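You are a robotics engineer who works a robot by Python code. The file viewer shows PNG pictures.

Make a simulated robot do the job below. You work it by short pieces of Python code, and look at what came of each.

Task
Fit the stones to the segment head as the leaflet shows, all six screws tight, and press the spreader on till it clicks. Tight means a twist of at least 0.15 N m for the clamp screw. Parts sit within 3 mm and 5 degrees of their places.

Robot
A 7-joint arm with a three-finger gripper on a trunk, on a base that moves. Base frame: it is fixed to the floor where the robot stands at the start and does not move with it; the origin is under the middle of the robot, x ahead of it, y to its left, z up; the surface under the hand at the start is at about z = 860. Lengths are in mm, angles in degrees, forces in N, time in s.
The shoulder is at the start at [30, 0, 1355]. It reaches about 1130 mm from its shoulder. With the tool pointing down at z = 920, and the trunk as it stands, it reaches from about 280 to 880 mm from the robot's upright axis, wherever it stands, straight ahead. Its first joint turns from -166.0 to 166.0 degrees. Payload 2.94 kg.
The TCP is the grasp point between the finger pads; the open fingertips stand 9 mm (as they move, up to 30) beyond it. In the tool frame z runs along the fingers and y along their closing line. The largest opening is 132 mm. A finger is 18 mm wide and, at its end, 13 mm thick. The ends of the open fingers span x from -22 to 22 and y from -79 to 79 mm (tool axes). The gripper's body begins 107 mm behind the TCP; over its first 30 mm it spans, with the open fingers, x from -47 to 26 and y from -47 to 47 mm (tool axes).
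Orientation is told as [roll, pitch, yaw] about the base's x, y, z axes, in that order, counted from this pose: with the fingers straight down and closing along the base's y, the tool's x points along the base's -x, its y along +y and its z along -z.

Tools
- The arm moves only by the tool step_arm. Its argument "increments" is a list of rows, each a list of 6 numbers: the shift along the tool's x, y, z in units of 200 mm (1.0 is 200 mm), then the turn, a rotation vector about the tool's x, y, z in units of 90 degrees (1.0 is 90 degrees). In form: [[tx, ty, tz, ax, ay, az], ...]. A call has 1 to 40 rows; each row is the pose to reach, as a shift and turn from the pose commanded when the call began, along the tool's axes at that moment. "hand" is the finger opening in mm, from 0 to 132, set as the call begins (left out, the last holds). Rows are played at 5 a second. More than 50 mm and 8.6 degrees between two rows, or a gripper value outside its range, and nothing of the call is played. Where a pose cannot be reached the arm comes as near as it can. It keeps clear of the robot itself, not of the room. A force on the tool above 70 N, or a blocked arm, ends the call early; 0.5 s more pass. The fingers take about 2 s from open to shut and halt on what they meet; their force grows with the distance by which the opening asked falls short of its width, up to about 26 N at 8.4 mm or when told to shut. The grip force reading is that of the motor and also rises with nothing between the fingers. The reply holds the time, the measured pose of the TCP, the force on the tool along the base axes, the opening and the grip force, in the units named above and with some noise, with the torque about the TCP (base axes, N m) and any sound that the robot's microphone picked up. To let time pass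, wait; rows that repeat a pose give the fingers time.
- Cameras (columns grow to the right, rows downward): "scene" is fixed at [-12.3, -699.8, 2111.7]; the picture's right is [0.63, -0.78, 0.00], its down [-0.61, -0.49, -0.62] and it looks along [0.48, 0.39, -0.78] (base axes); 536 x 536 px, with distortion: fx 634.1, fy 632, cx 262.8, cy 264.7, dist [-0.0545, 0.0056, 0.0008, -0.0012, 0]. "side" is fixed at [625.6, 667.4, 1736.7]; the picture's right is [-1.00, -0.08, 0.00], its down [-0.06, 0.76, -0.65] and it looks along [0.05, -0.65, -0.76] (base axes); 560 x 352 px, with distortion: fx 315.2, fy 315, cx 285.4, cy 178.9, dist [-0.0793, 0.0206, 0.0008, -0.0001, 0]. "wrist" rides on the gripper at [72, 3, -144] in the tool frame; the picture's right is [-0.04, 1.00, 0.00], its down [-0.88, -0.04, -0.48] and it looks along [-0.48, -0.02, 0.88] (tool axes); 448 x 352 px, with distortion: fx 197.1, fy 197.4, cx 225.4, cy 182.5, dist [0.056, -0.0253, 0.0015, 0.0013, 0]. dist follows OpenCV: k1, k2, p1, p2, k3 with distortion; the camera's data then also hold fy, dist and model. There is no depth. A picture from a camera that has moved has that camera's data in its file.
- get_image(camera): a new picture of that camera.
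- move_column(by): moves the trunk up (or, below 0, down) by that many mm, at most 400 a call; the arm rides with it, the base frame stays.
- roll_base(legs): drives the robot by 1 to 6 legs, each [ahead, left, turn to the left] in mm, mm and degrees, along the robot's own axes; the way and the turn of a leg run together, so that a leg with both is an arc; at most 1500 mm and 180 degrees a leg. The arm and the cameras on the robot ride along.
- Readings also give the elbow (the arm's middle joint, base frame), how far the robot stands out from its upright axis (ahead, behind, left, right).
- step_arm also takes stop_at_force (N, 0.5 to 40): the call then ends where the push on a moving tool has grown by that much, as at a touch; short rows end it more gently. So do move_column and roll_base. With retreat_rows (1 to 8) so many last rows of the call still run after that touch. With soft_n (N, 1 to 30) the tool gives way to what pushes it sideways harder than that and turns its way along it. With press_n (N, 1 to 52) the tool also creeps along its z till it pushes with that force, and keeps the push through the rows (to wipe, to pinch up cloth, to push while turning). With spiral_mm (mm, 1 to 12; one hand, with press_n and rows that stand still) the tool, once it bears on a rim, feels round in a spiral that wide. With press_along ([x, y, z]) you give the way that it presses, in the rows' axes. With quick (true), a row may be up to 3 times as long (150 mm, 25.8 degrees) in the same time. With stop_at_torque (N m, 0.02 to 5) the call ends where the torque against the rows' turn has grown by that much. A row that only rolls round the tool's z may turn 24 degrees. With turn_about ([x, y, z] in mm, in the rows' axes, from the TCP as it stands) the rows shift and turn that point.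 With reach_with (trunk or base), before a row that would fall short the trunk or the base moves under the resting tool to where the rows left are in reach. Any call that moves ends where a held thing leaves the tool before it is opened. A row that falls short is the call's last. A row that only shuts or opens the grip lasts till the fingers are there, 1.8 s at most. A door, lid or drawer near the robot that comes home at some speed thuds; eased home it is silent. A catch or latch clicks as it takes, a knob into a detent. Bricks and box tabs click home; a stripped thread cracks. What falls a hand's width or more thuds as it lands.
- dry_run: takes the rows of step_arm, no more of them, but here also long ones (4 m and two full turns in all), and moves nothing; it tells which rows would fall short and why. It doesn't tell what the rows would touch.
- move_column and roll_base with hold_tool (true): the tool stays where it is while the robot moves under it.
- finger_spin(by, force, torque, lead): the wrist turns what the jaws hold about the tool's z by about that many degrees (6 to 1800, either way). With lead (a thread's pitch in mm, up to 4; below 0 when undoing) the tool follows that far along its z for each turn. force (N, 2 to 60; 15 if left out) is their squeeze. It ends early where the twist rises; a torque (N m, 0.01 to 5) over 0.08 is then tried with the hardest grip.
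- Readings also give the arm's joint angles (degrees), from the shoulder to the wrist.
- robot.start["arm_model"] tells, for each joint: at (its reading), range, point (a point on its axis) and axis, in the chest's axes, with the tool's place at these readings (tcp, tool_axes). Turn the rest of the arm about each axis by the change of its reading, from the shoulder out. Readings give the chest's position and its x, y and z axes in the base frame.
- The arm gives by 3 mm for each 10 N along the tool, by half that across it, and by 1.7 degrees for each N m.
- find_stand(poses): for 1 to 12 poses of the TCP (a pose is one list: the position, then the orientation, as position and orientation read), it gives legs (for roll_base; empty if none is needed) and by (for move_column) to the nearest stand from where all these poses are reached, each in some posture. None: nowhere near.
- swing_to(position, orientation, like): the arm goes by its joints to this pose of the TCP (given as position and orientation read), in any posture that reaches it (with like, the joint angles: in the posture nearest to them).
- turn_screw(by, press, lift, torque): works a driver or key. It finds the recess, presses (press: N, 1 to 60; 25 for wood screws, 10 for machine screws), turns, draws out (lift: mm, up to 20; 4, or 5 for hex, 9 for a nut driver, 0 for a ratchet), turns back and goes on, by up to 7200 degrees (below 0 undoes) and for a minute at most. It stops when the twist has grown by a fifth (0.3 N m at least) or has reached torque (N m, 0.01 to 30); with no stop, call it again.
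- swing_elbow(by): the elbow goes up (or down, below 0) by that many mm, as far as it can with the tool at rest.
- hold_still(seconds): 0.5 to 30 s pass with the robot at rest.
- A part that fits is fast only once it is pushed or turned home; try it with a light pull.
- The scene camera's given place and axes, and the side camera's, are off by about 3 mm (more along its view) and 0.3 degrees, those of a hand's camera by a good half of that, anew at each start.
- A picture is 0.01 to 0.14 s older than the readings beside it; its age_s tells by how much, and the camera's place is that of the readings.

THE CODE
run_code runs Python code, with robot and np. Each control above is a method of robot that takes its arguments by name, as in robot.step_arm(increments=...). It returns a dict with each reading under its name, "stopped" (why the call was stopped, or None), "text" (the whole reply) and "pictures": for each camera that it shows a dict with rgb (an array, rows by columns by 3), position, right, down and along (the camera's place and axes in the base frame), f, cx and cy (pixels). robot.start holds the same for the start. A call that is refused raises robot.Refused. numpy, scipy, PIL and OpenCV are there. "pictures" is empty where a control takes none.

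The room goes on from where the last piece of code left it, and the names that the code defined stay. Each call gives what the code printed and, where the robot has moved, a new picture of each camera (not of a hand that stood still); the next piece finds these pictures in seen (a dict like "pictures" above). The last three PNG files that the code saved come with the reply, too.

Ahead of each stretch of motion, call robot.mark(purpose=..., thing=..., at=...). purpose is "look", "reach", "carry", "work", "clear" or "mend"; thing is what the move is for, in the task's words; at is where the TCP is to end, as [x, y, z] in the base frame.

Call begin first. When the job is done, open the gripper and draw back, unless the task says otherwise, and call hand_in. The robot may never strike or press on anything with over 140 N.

Request:
begin()

```text
The code runs in /workdir/runs/start0.
clock: 0.0
position: [374.0, -375.4, 1172.7]
orientation: [0.2, 0.1, 0.0]
wrist_force: [0.3, 0.7, 0.2]
torque: [-0.04, -0.01, -0.01]
gripper_width: 132.0
grasp_force: 0.1
joint angles: [47.6, 6.4, 33.1, 98.6, 0.1, 41.8, -47.7]
elbow: [166.8, -145.6, 1721.8]
trunk travel left (down, up): [-419.0, 121.0]
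robot x, y, heading: [1.6, -3.4, 0.1]
stands out: [441.0, 270.0, 270.0, 464.0]
chest position: [3.9, -2.7, 1354.5]
chest axes: [[1.0, 0.0, -0.003], [0.0, 1.0, 0.0018], [0.003, -0.0018, 1.0]]
at 0 s; pictures: scene, wrist, side
```

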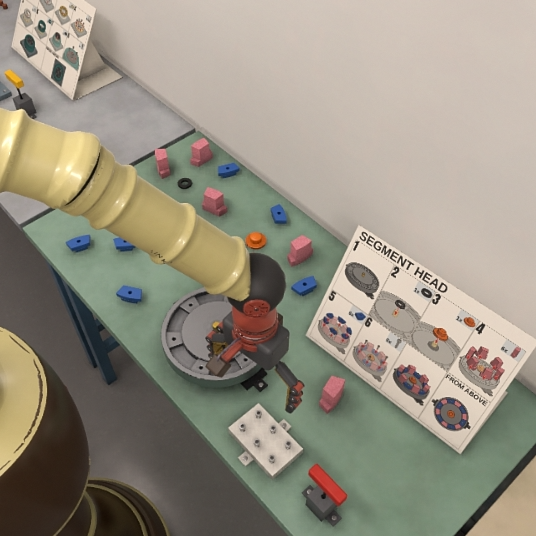

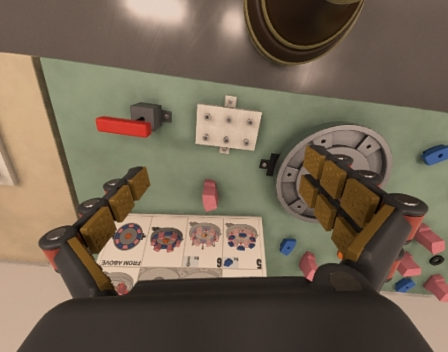

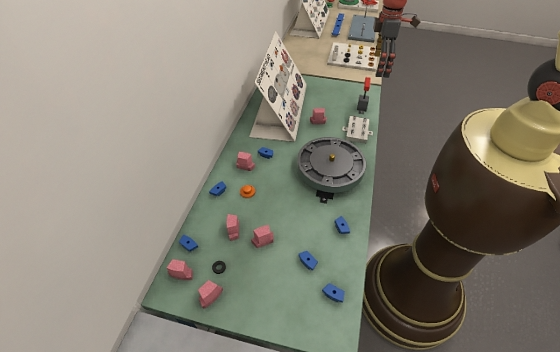

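```python
import numpy as np, cv2
from PIL import Image
print(robot.start.keys())
print(robot.start['text'] if 'text' in robot.start else '')
print(robot.start['arm_model'])
P=robot.start['pictures']
for k,v in P.items():
    print(k,{a:(b if a!='rgb' else b.shape) for a,b in v.items()})
def crop(pic,x0,y0,x1,y1,s,name,rot=0):
    im=pic['rgb'] if isinstance(pic,dict) else pic
    c=im[y0:y1,x0:x1]
    c=cv2.resize(c,None,fx=s,fy=s,interpolation=cv2.INTER_CUBIC)
    if rot: c=np.rot90(c,rot).copy()
    Image.fromarray(c).save(name)
crop(P['scene'],295,215,536,465,5,'a.png')
crop(P['side'],130,90,400,330,5,'b.png')
crop(P['wrist'],80,80,448,310,4,'c.png',2)
```

```text
dict_keys(['stopped', 'text', 'clock', 'position', 'orientation', 'wrist_force', 'torque', 'gripper_width', 'grasp_force', 'joint angles', 'elbow', 'trunk travel left (down, up)', 'robot x, y, heading', 'stands out', 'chest position', 'chest axes', 'pictures', 'arm_model'])
clock: 0.0
position: [374.0, -375.4, 1172.7]
orientation: [0.2, 0.1, 0.0]
wrist_force: [0.3, 0.7, 0.2]
torque: [-0.04, -0.01, -0.01]
gripper_width: 132.0
grasp_force: 0.1
joint angles: [47.6, 6.4, 33.1, 98.6, 0.1, 41.8, -47.7]
elbow: [166.8, -145.6, 1721.8]
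trunk travel left (down, up): [-419.0, 121.0]
robot x, y, heading: [1.6, -3.4, 0.1]
stands out: [441.0, 270.0, 270.0, 464.0]
chest position: [3.9, -2.7, 1354.5]
chest axes: [[1.0, 0.0, -0.003], [0.0, 1.0, 0.0018], [0.003, -0.0018, 1.0]]
{'at': [47.61, 6.36, 33.06, 98.63, 0.08, 41.84, -47.67], 'range': [[-164.0, 164.0], [-84.0, 118.0], [-26.0, 95.0], [2.0, 147.0], [-164.0, 164.0], [-115.0, 115.0], [-172.0, 172.0]], 'point': [[26.5, 2.1, -176.8], [25.9, 2.4, 1.1], [41.9, -15.5, 223.5], [158.9, -143.8, 370.4], [239.5, -232.0, 300.3], [366.6, -371.0, 92.2], [367.0, -371.1, 22.2]], 'axis': [[0.003, -0.0018, -1.0], [0.7385, 0.6742, 0.001], [0.7385, 0.6742, 0.001], [0.7385, 0.6742, 0.001], [0.4529, -0.495, -0.7415], [0.7392, 0.6735, 0.0019], [0.005, -0.0026, -1.0]], 'slides': [False, False, False, False, False, False, False], 'tcp': [368.0, -371.6, -175.8], 'tool_axes': [[-1.0, -0.0001, -0.005], [-0.0001, 1.0, -0.0026], [0.005, -0.0026, -1.0]]}
scene {'position': array([ -12.3, -699.8, 2111.7]), 'right': array([ 0.6313, -0.7756,  0.    ]), 'down': array([-0.6073, -0.4943, -0.622 ]), 'along': array([ 0.4824,  0.3926, -0.783 ]), 'f': 634.1, 'cx': 262.8, 'cy': 264.7, 'fy': 632.0, 'dist': array([-0.0545,  0.0056,  0.0008, -0.0012,  0.    ]), 'model': 'radial', 'age_s': 0.136, 'rgb': (536, 536, 3)}
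wrist {'position': array([ 303.7, -374. , 1315.8]), 'right': array([0.0434, 0.9991, 0.001 ]), 'down': array([ 0.879 , -0.0387,  0.4754]), 'along': array([ 0.4749, -0.0198, -0.8798]), 'f': 197.1, 'cx': 225.4, 'cy': 182.5, 'fy': 197.4, 'dist': array([ 0.056 , -0.0253,  0.0015,  0.0013,  0.    ]), 'model': 'radial', 'age_s': 0.11, 'rgb': (352, 448, 3)}
side {'position': array([ 625.6,  667.4, 1736.7]), 'right': array([-0.9968, -0.0801,  0.    ]), 'down': array([-0.0608,  0.7564, -0.6513]), 'along': array([ 0.0522, -0.6492, -0.7588]), 'f': 315.2, 'cx': 285.4, 'cy': 178.9, 'fy': 315.0, 'dist': array([-0.0793,  0.0206,  0.0008, -0.0001,  0.    ]), 'model': 'radial', 'age_s': 0.119, 'rgb': (352, 560, 3)}
at 0 s; pictures: a.png, b.png, c.png
```

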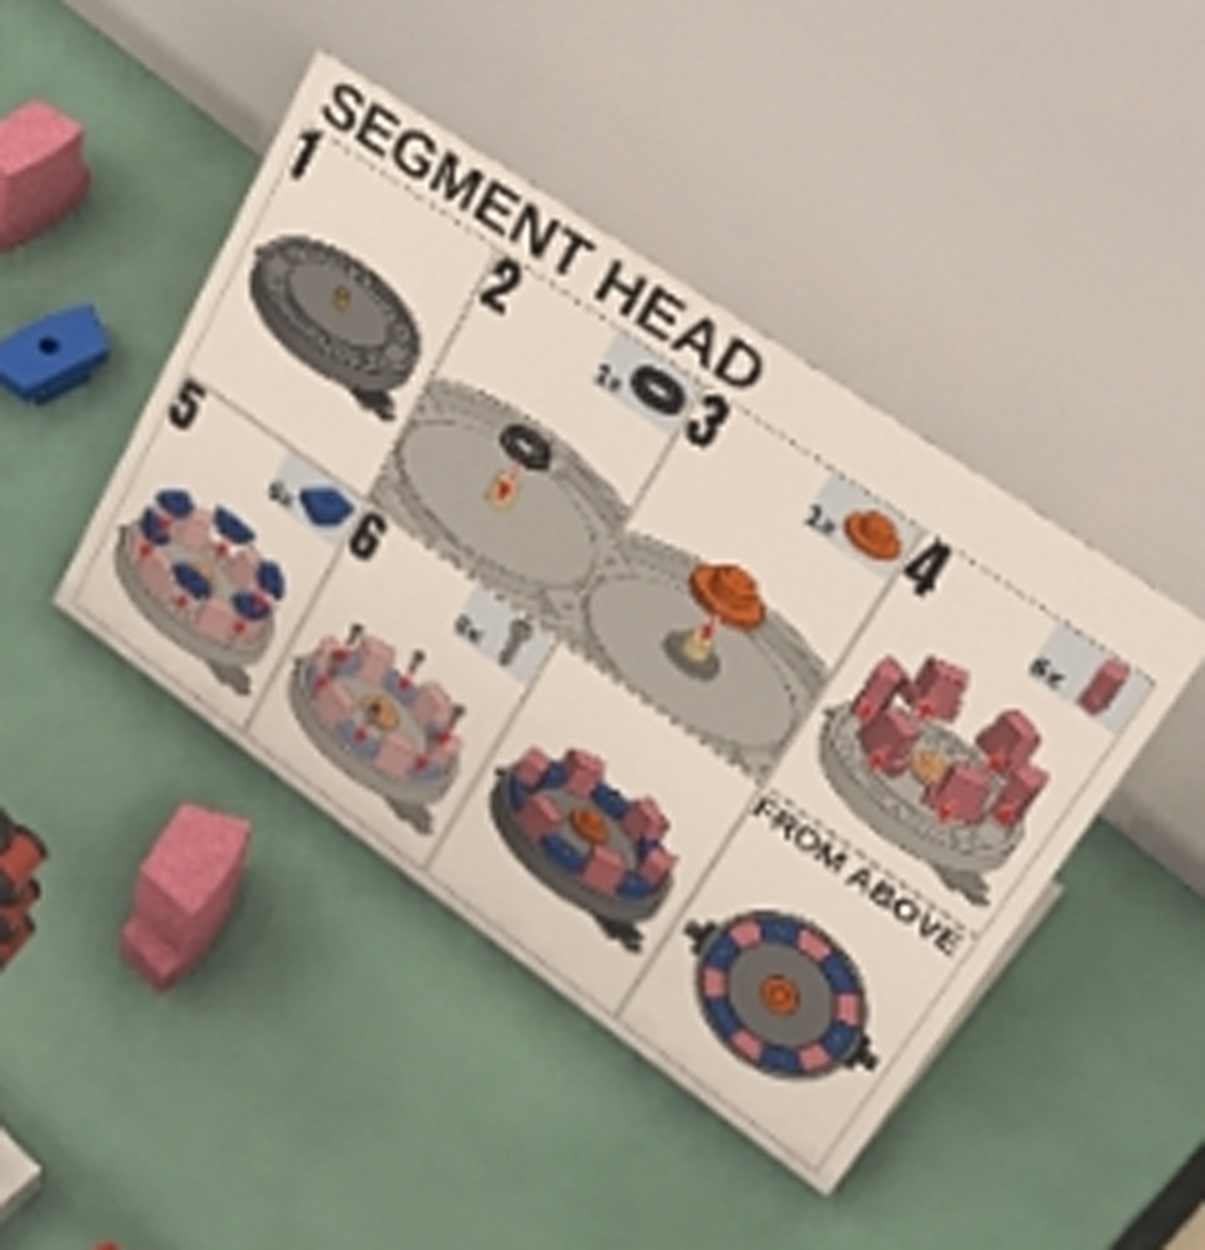

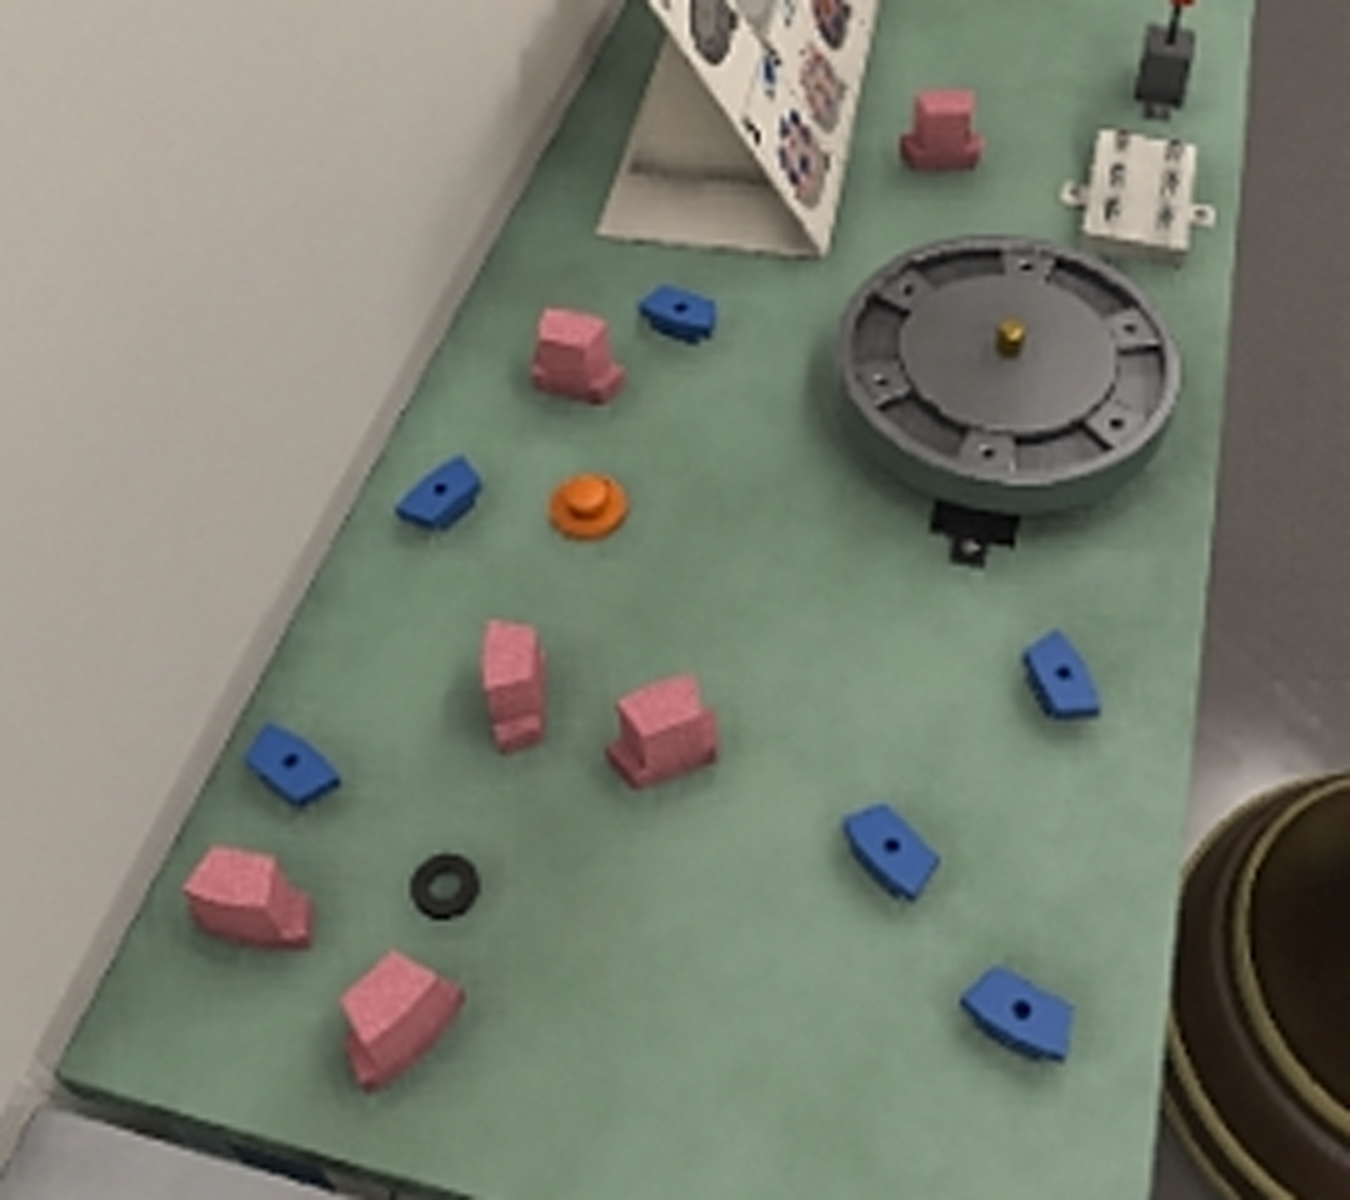

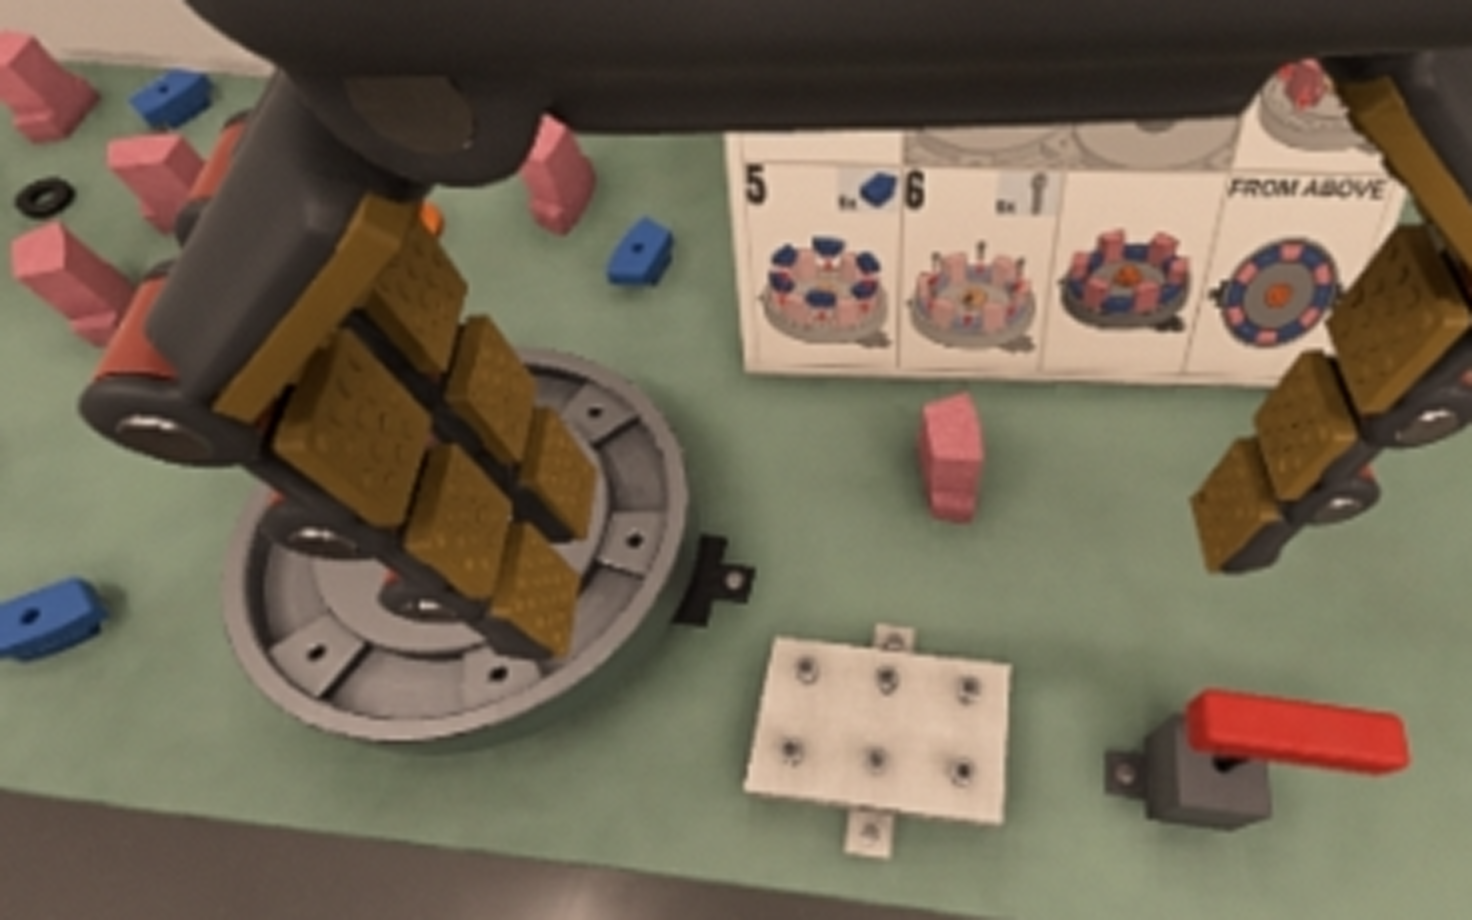

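```python
import time
from scipy.spatial.transform import Rotation as Rot
from scipy.optimize import least_squares
def grab(cam,n=8):
    acc=None;ps=[]
    for i in range(n):
        r=robot.get_image(camera=cam)
        p=r['pictures'][cam]; ps.append(p)
        acc=p['rgb'].astype(float) if acc is None else acc+p['rgb']
    q=dict(ps[-1]); q['rgb']=np.clip(acc/n+0.5,0,255).astype(np.uint8); q['f32']=(acc/n).astype(np.float32)
    for k in ['position','right','down','along']:
        q[k]=np.mean([p[k] for p in ps],0)
    q['reply']={k:v for k,v in r.items() if k!='pictures'}
    return q
S0=grab('scene',12); D0=grab('side',12); W0=grab('wrist',12)
print(W0['reply']['text'])
def camR(p):
    R=np.array([p['right'],p['down'],p['along']],float)
    u,s,vt=np.linalg.svd(R); return u@vt
def Kof(p): return np.array([[p['f'],0,p['cx']],[0,p['fy'],p['cy']],[0,0,1.]])
def proj(p,X):
    X=np.asarray(X,float); sh=X.shape[:-1]
    c=(X.reshape(-1,3)-p['position'])@camR(p).T
    x=c[:,0]/c[:,2]; y=c[:,1]/c[:,2]
    k1,k2,p1,p2,k3=p['dist']; r2=x*x+y*y
    rad=1+k1*r2+k2*r2*r2+k3*r2**3
    xd=x*rad+2*p1*x*y+p2*(r2+2*x*x); yd=y*rad+p1*(r2+2*y*y)+2*p2*x*y
    return np.stack([xd*p['f']+p['cx'],yd*p['fy']+p['cy']],-1).reshape(sh+(2,))
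def ray(p,uv):
    uv=np.asarray(uv,float); sh=uv.shape[:-1]
    n=cv2.undistortPointsIter(uv.reshape(-1,1,2),Kof(p),np.array(p['dist']),None,None,(3,50,1e-9)).reshape(-1,2)
    d=np.c_[n,np.ones(len(n))]@camR(p)
    return (d/np.linalg.norm(d,axis=1,keepdims=True)).reshape(sh+(3,))
def onz(p,uv,z):
    d=ray(p,uv); t=(z-p['position'][2])/d[...,2]
    return p['position']+d*t[...,None]
def tri(obs):
    A=np.zeros((3,3));b=np.zeros(3)
    for p,uv in obs:
        d=ray(p,uv); M=np.eye(3)-np.outer(d,d); A+=M; b+=M@p['position']
    X=np.linalg.solve(A,b)
    return X,[np.round(proj(p,X)-uv,2) for p,uv in obs]
def ortho(p,x0,x1,y0,y1,z,s,grid=None):
    # picture: up = +x, left = +y
    xs=x1-np.arange(int((x1-x0)*s))/s; ys=y1-np.arange(int((y1-y0)*s))/s
    X,Y=np.meshgrid(xs,ys,indexing='ij')
    uv=proj(p,np.stack([X,Y,np.full_like(X,z)],-1)).astype(np.float32)
    im=cv2.remap(p['rgb'],uv[...,0],uv[...,1],cv2.INTER_CUBIC)
    if grid:
        for x in np.arange(np.ceil(x0/grid)*grid,x1,grid):
            r=int(round((x1-x)*s)); cv2.line(im,(0,r),(12,r),(255,255,0),1); cv2.putText(im,str(int(x)),(14,r+4),0,0.4,(255,255,0),1)
            for y in np.arange(np.ceil(y0/grid)*grid,y1,grid):
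                cv2.circle(im,(int(round((y1-y)*s)),r),1,(255,255,0),-1)
        for y in np.arange(np.ceil(y0/grid)*grid,y1,grid):
            c=int(round((y1-y)*s)); cv2.line(im,(c,0),(c,12),(255,255,0),1); cv2.putText(im,str(int(y)),(c-12,24),0,0.4,(255,255,0),1)
    return im
def save(im,n): Image.fromarray(im).save(n)
# leaflet rectified
src=np.float32([[295+318/5,215+50/5],[295+1290/5,215+670/5],[295+829/5,215+1195/5],[295+55/5,215+600/5]])
dst=np.float32([[0,0],[1500,0],[1500,1050],[0,1050]])
H=cv2.getPerspectiveTransform(src,dst)
save(cv2.warpPerspective(S0['rgb'],H,(1500,1050),flags=cv2.INTER_LANCZOS4),'a.png')
save(ortho(D0,250,850,-600,450,860,1.4,50),'b.png')
save(ortho(S0,250,850,-600,450,860,1.4,50),'c.png')
```

```text
taken
at 0 s; pictures: a.png, b.png, c.png
```

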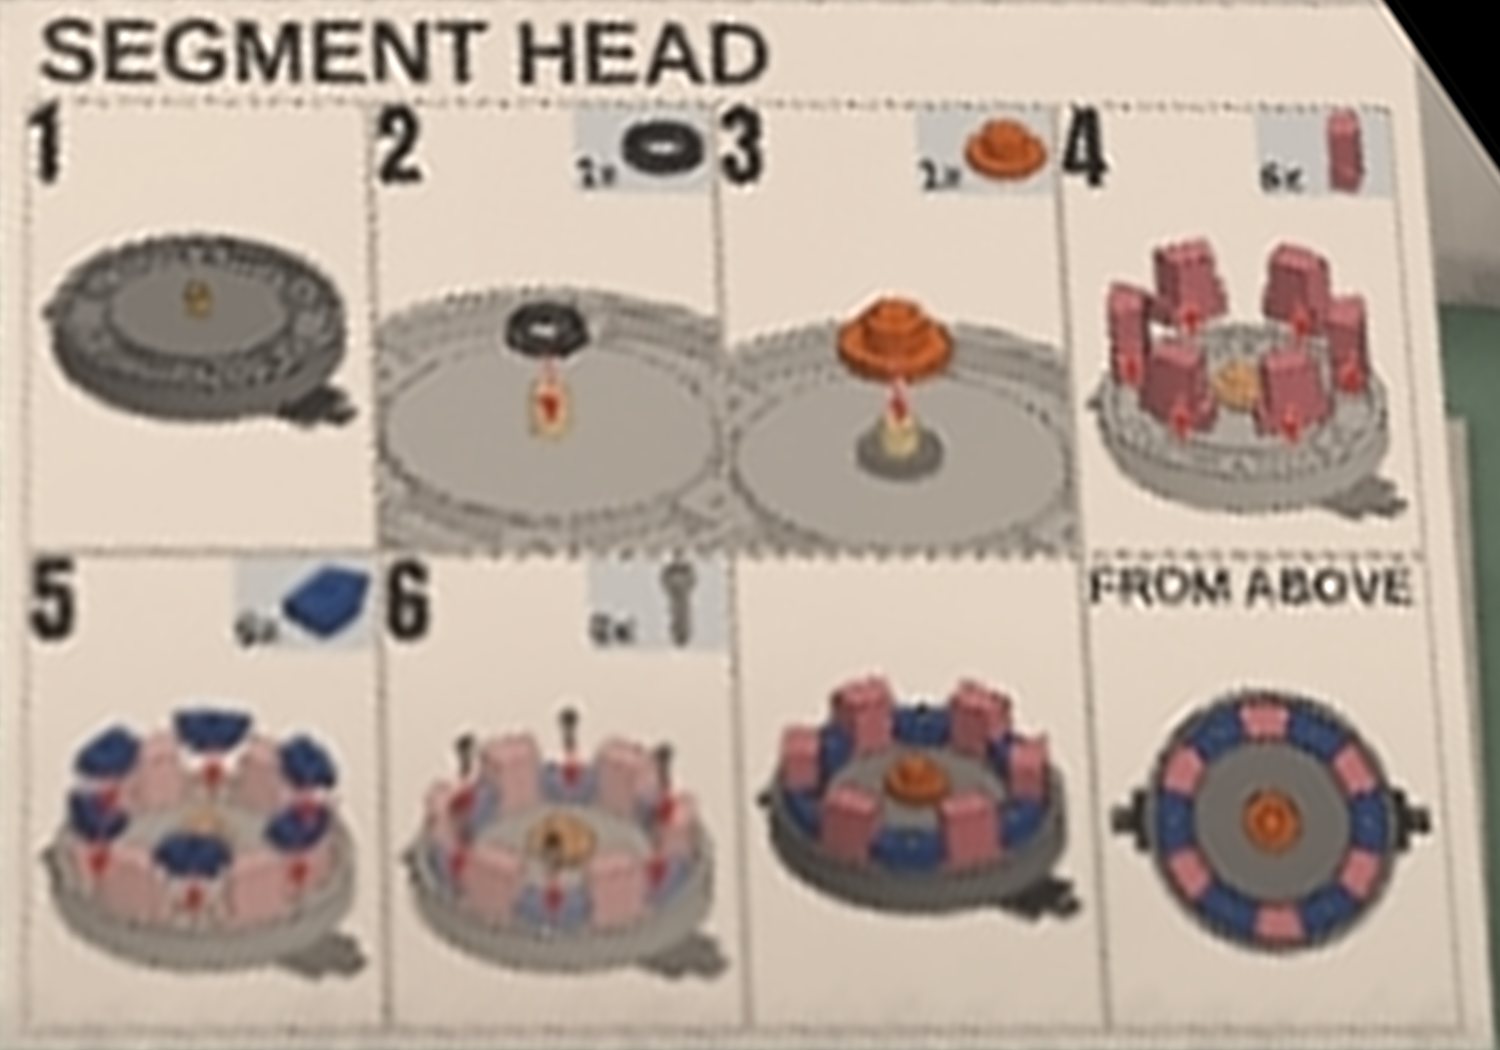

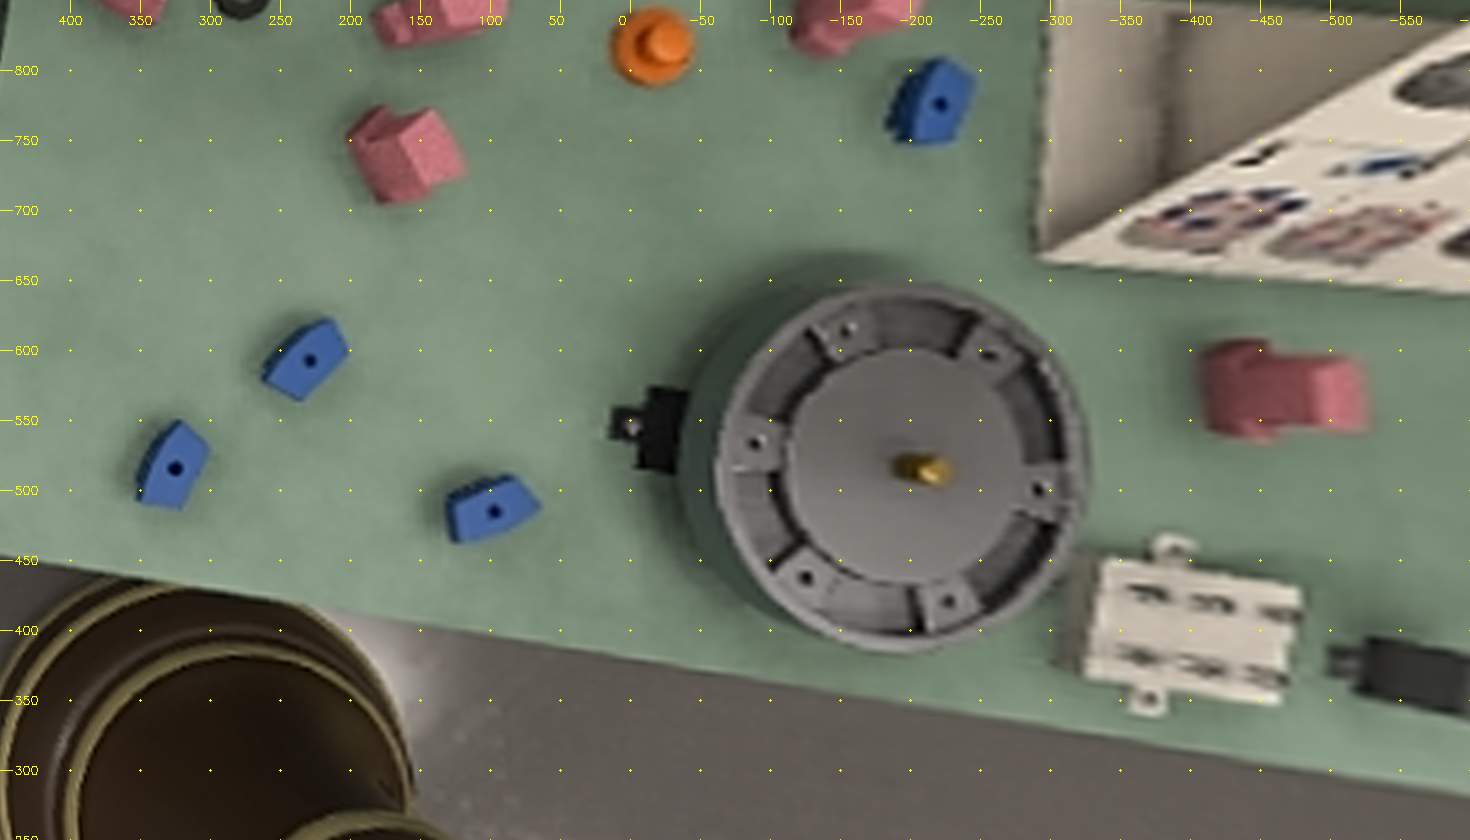

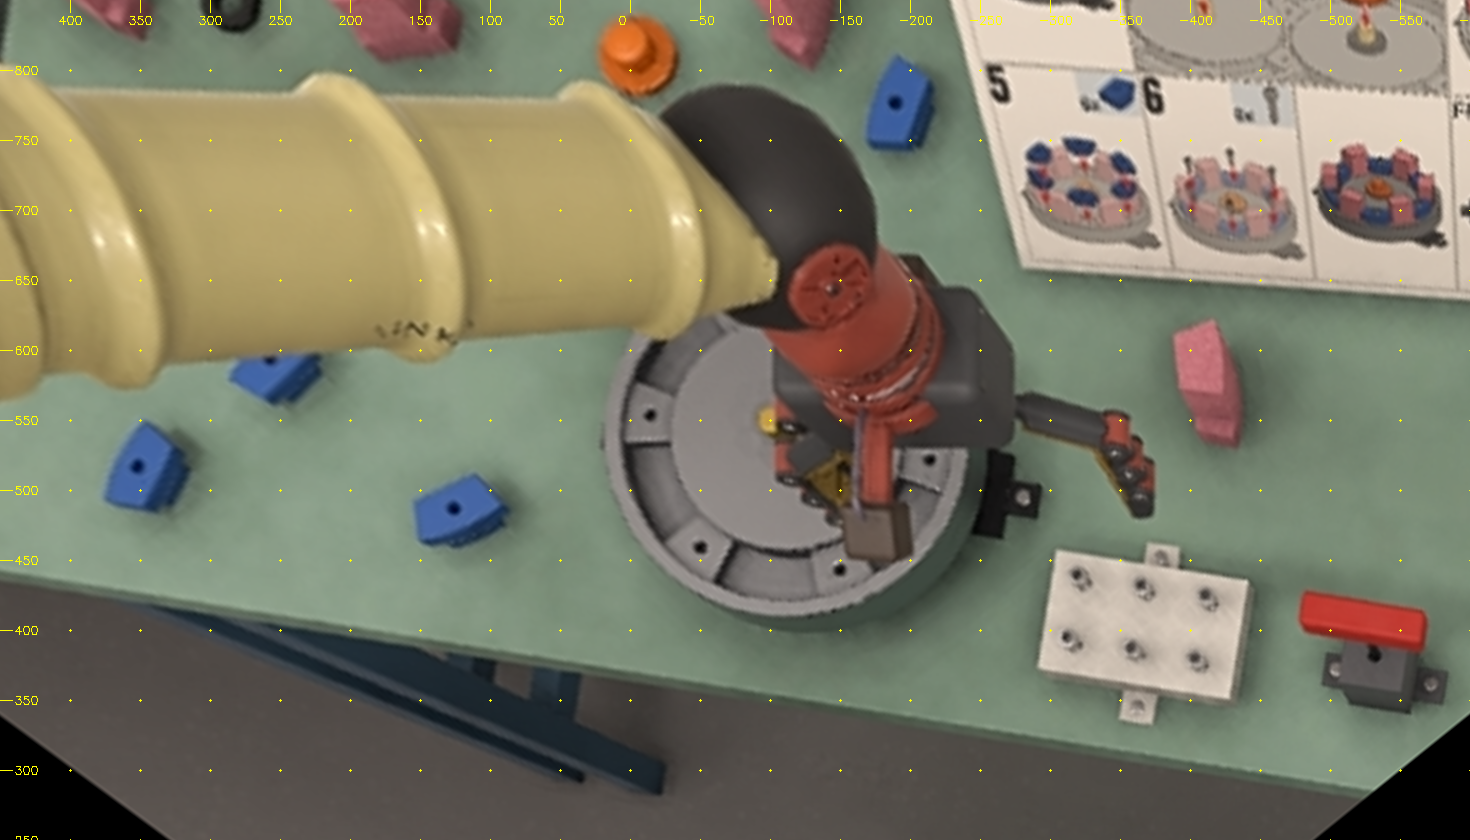

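```python
save(ortho(D0,680,1080,-300,480,860,2,50),'a.png')
save(ortho(S0,680,1080,-300,480,860,2,50),'b.png')
crop(W0,85,85,285,165,7,'c.png',2)
print(W0['reply'])
```

```text
{'stopped': None, 'text': 'taken', 'taken': ''}
at 0 s; pictures: a.png, b.png, c.png
```

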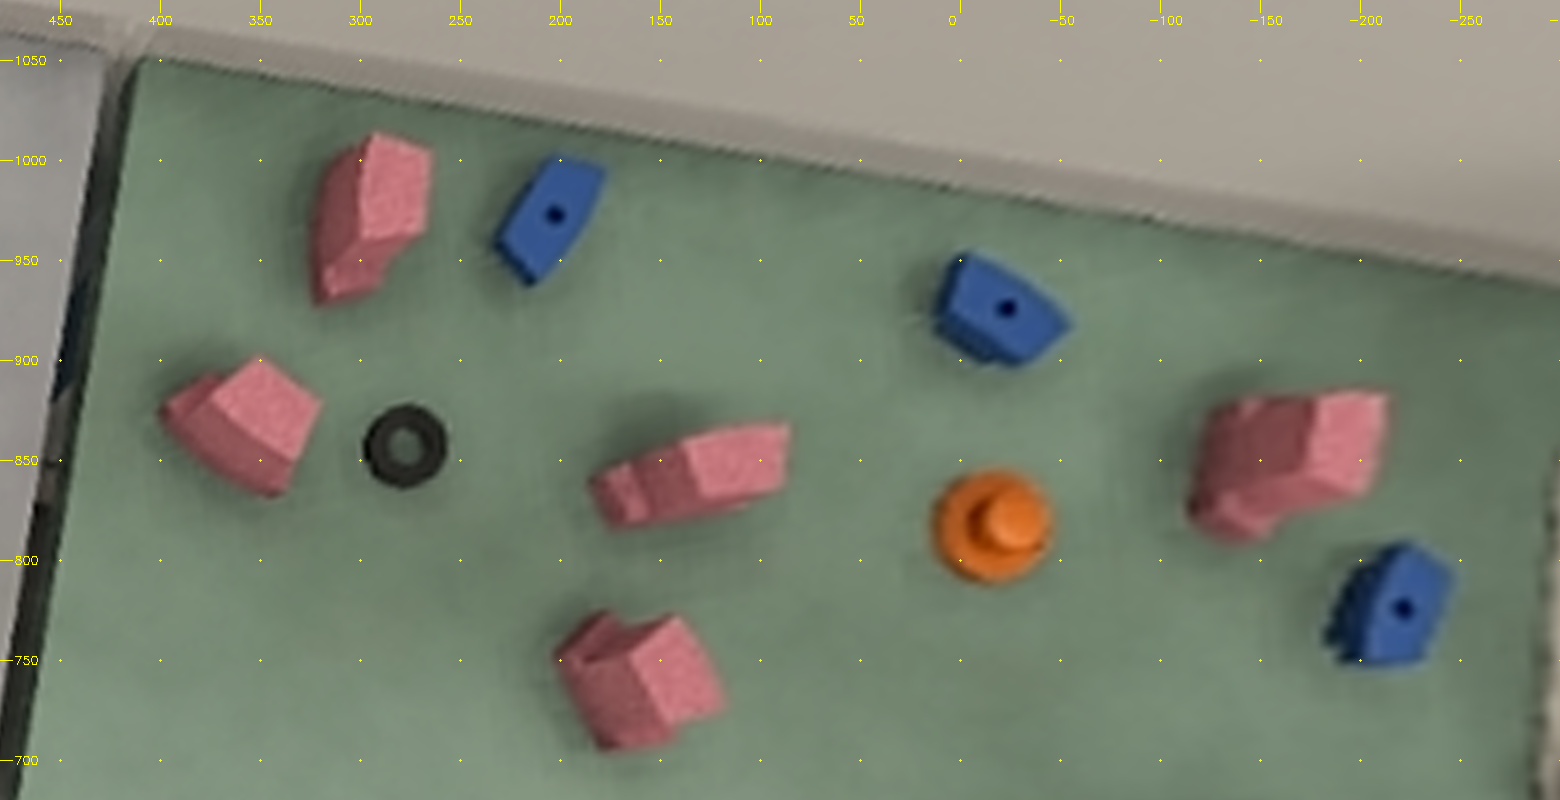

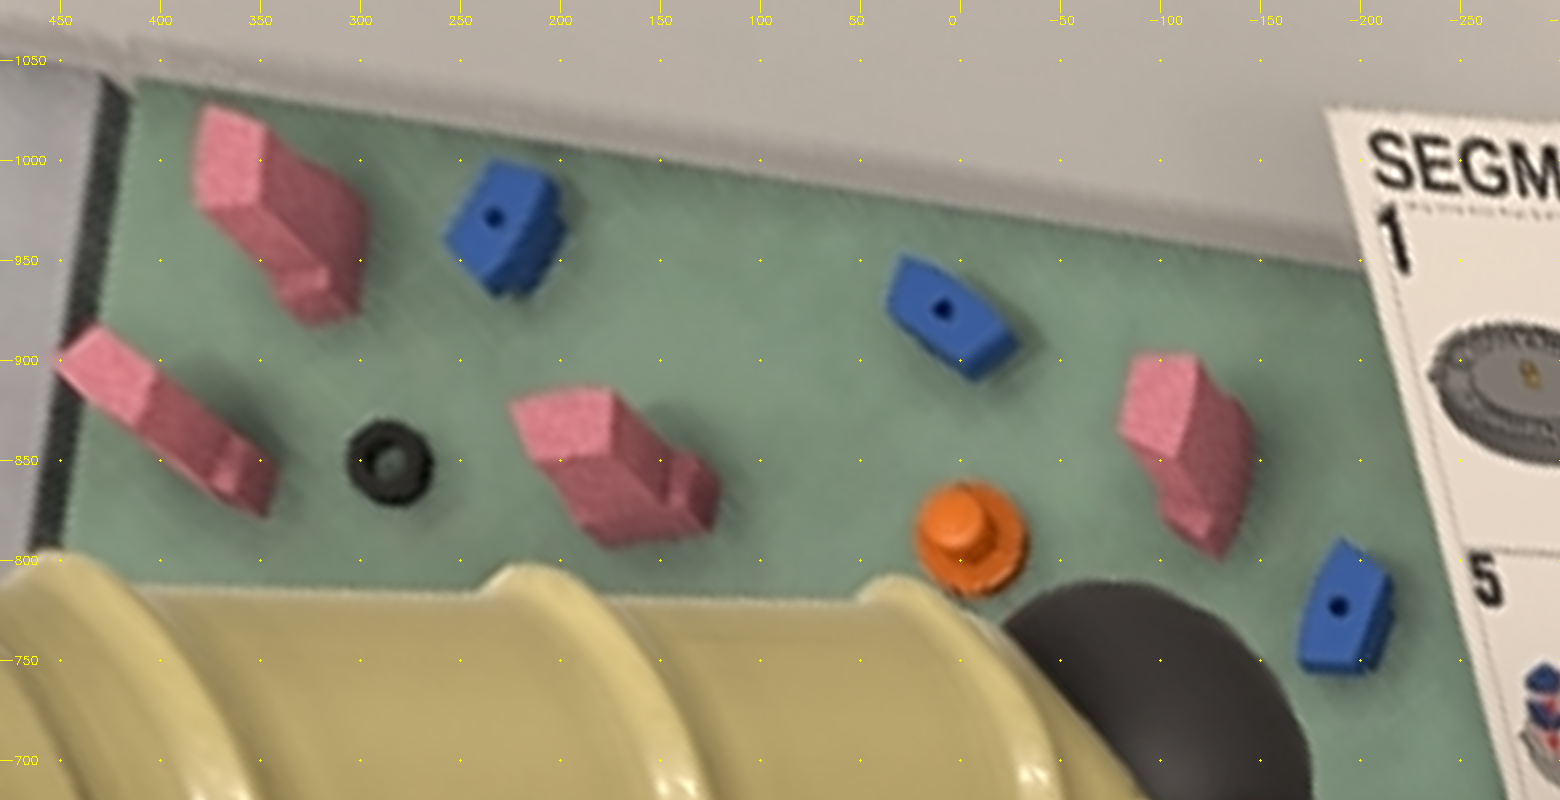

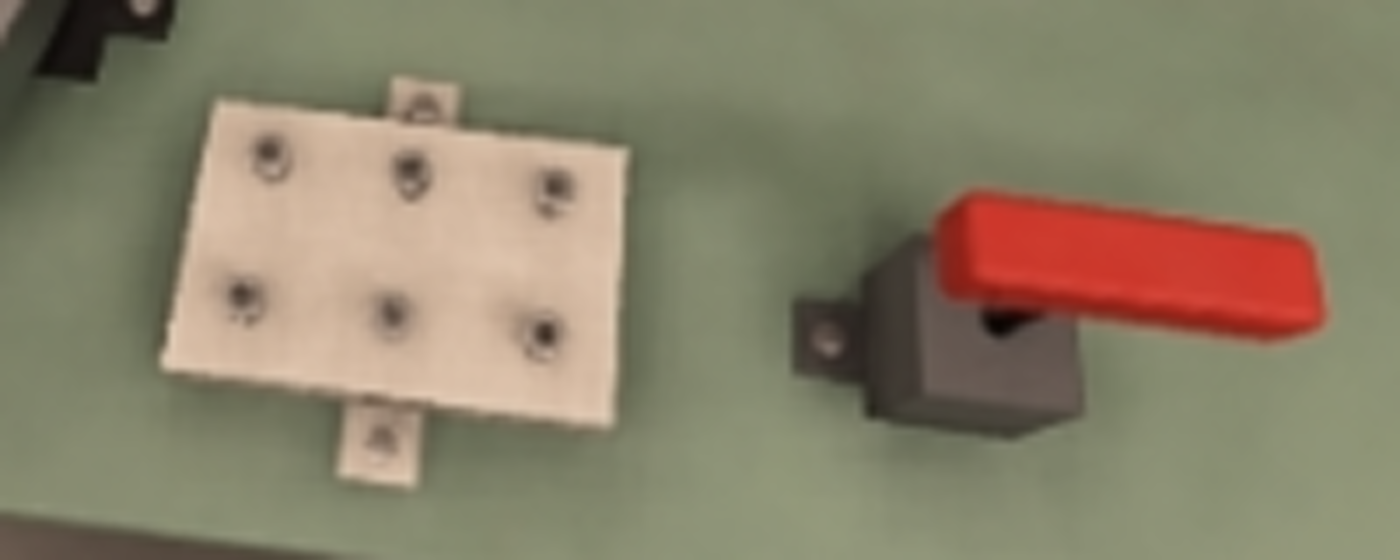

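```python
im=cv2.resize(D0['rgb'],None,fx=3,fy=3,interpolation=cv2.INTER_CUBIC)
def up(uv,s,x0=0,y0=0): return (np.asarray(uv)-[x0,y0]+0.5)*s-0.5
def poly(im,pts,col,closed=True,th=1): cv2.polylines(im,[np.round(np.asarray(pts)*16).astype(np.int32)],closed,col,th,cv2.LINE_AA,4)
def circ(c,r,n=72):
    a=np.linspace(0,2*np.pi,n,endpoint=False); return np.c_[c[0]+r*np.cos(a),c[1]+r*np.sin(a),np.full(n,c[2])]
for z,r,col in [(30,270,(255,0,0)),(860,200,(0,255,0)),(1100,200,(0,255,255)),(600,120,(255,255,0))]:
    poly(im,up(proj(D0,circ([1.6,-3.4,z],r)),3),col)
save(im,'a.png')
save(cv2.resize(S0['rgb'],None,fx=2.5,fy=2.5,interpolation=cv2.INTER_CUBIC),'b.png')
for i in range(4):
    p=robot.get_image(camera='wrist')['pictures']['wrist']; print(p['position'],p['right'],p['along'])
poses=[[968,312,900,0,0,0],[958,220,875,0,0,-25],[855,282,870,0,0,0],[490,115,875,0,0,-70],[515,340,875,0,0,0],[370,-540,1000,0,0,80],[400,-375,900,0,0,0],[430,-170,1100,0,0,0],[520,-140,920,0,0,0]]
print(robot.find_stand(poses=poses)['text'])
```

```text
[ 303.7 -374.  1315.8] [0.0434 0.9991 0.001 ] [ 0.4749 -0.0198 -0.8798]
[ 303.7 -374.  1315.8] [0.0434 0.9991 0.001 ] [ 0.4749 -0.0198 -0.8798]
[ 303.7 -374.  1315.8] [0.0434 0.9991 0.001 ] [ 0.4749 -0.0198 -0.8798]
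[ 303.7 -374.  1315.8] [0.0434 0.9991 0.001 ] [ 0.4749 -0.0198 -0.8798]
legs: [[225.0, 150.0, 0.0]]
by: 0.0
at 0 s; pictures: scene, wrist, side, a.png, b.png
```

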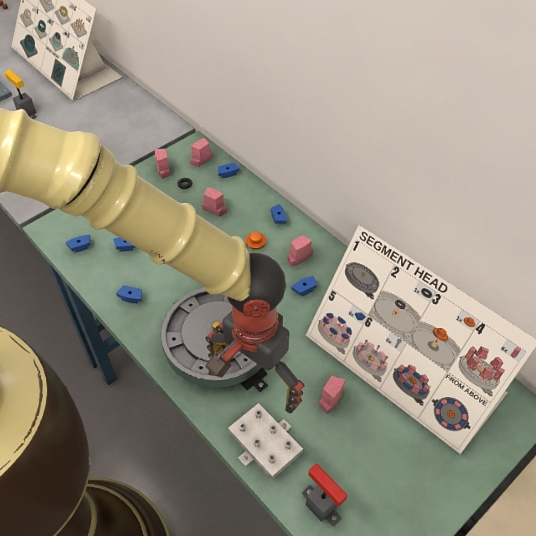

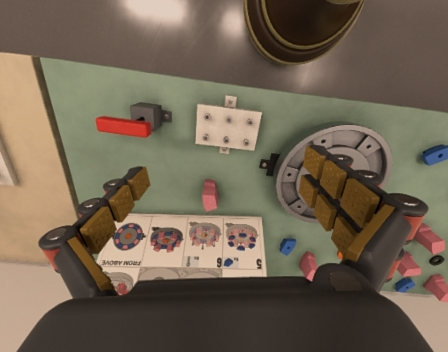

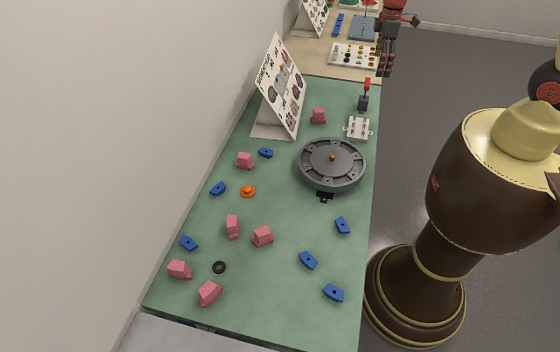

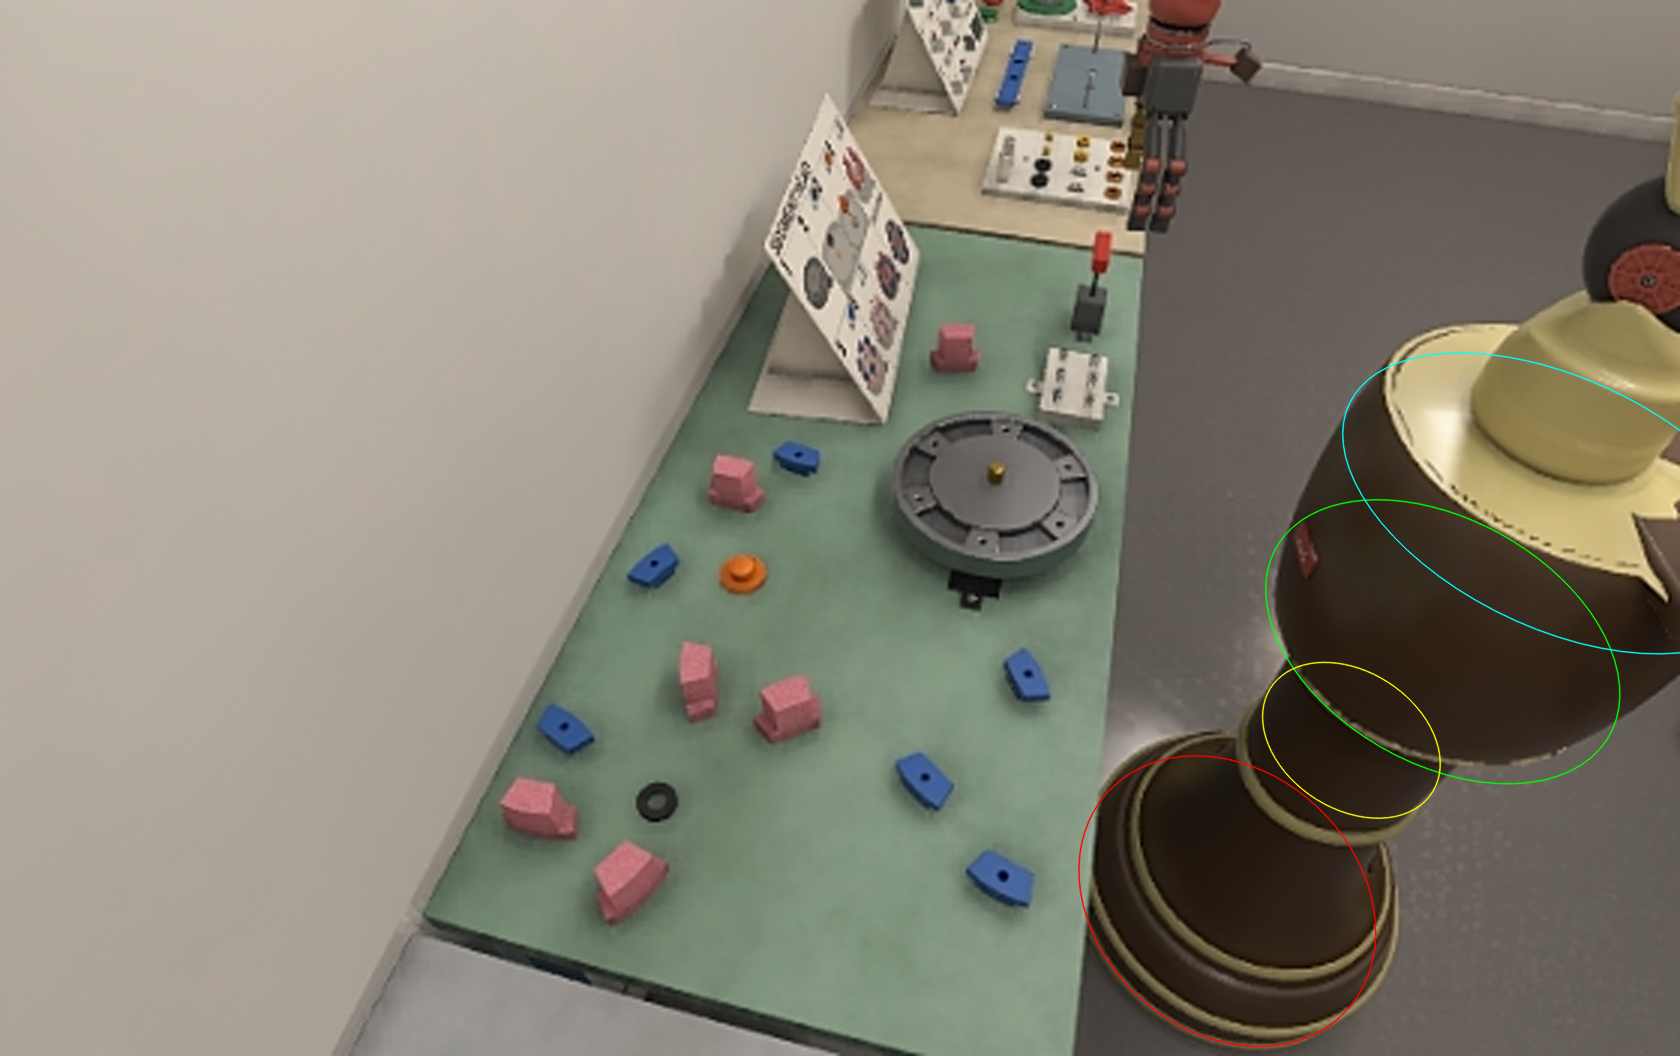

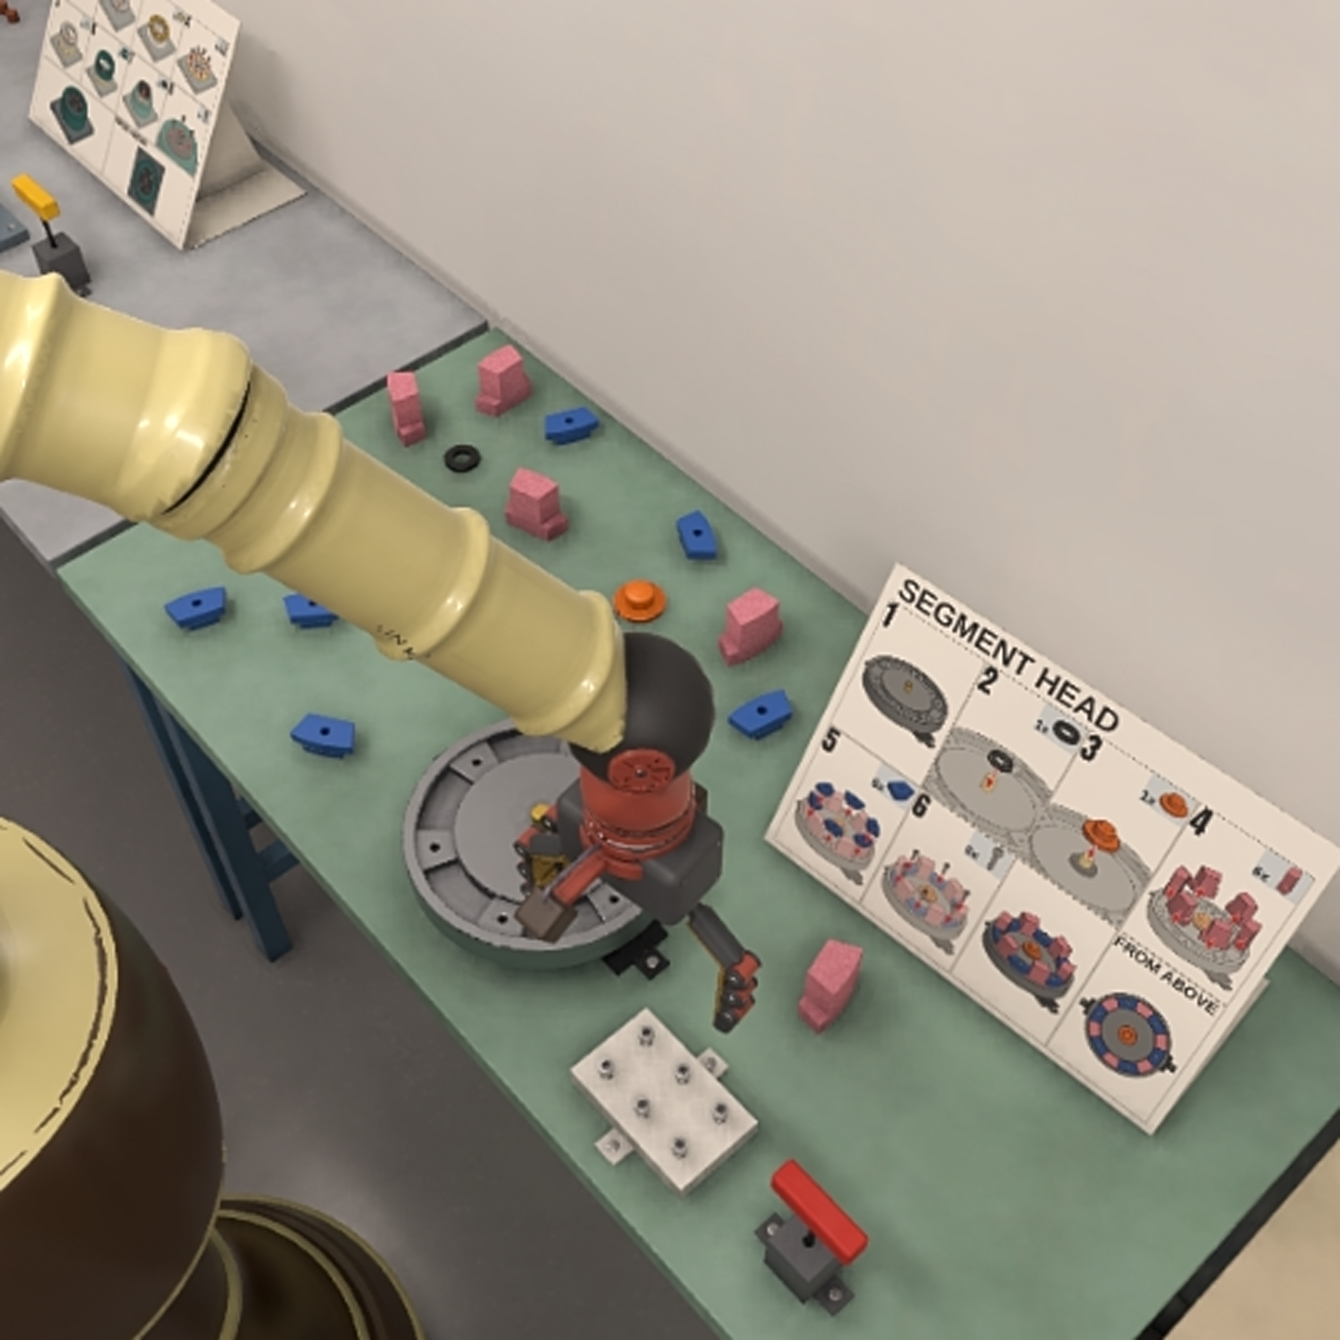

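```python
R0=np.diag([-1.,1,-1])
def Rof(o): return Rot.from_euler('xyz',o,degrees=True).as_matrix()@R0
def oof(R): return Rot.from_matrix(R@R0).as_euler('xyz',degrees=True)
LOG=[]; PICS={}
def note(r,show=True):
    global last
    last=r; LOG.append({k:v for k,v in r.items() if k!='pictures'})
    if show: print('t',r.get('clock'),'pos',r['position'],'ori',r['orientation'],'F',r['wrist_force'],'T',r['torque'],'w',r['gripper_width'],'g',r['grasp_force'],'stop',r['stopped'])
    return r
PICS['start']=W0
robot.mark(purpose='reach',thing='seal ring',at=[529,-235,1173])
r=note(robot.roll_base(legs=[[153,143,0]])); print(r['text'])
W1=grab('wrist',8); PICS['rolled']=W1
print(W1['position'],W1['right'],W1['down'],W1['along'])
save(cv2.resize(W1['rgb'],None,fx=3.5,fy=3.5,interpolation=cv2.INTER_CUBIC)[::-1,::-1],'a.png')
```

```text
t 2.4 pos [528.3, -235.7, 1173.1] ori [0.2, 0.2, -0.2] F [-0.2, 0.6, -0.6] T [-0.03, -0.01, 0.01] w 132.0 g 0.0 stop None
clock: 2.4
position: [528.3, -235.7, 1173.1]
orientation: [0.2, 0.2, -0.2]
wrist_force: [-0.2, 0.6, -0.6]
torque: [-0.03, -0.01, 0.01]
gripper_width: 132.0
grasp_force: 0.0
joint angles: [47.5, 6.4, 33.0, 98.6, 0.0, 41.9, -47.6]
elbow: [320.0, -7.9, 1724.7]
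trunk travel left (down, up): [-419.0, 121.0]
robot x, y, heading: [154.0, 139.1, -0.1]
stands out: [443.0, 295.0, 271.0, 464.0]
chest position: [159.3, 138.5, 1354.5]
chest axes: [[1.0, -0.0034, -0.0035], [0.0034, 1.0, 0.0014], [0.0035, -0.0014, 1.0]]
[ 458.1 -233.  1316.4] [0.0455 0.9989 0.0013] [ 0.8807 -0.0407  0.472 ] [ 0.4715 -0.0203 -0.8816]
at 2 s; pictures: scene, wrist, side, a.png
```

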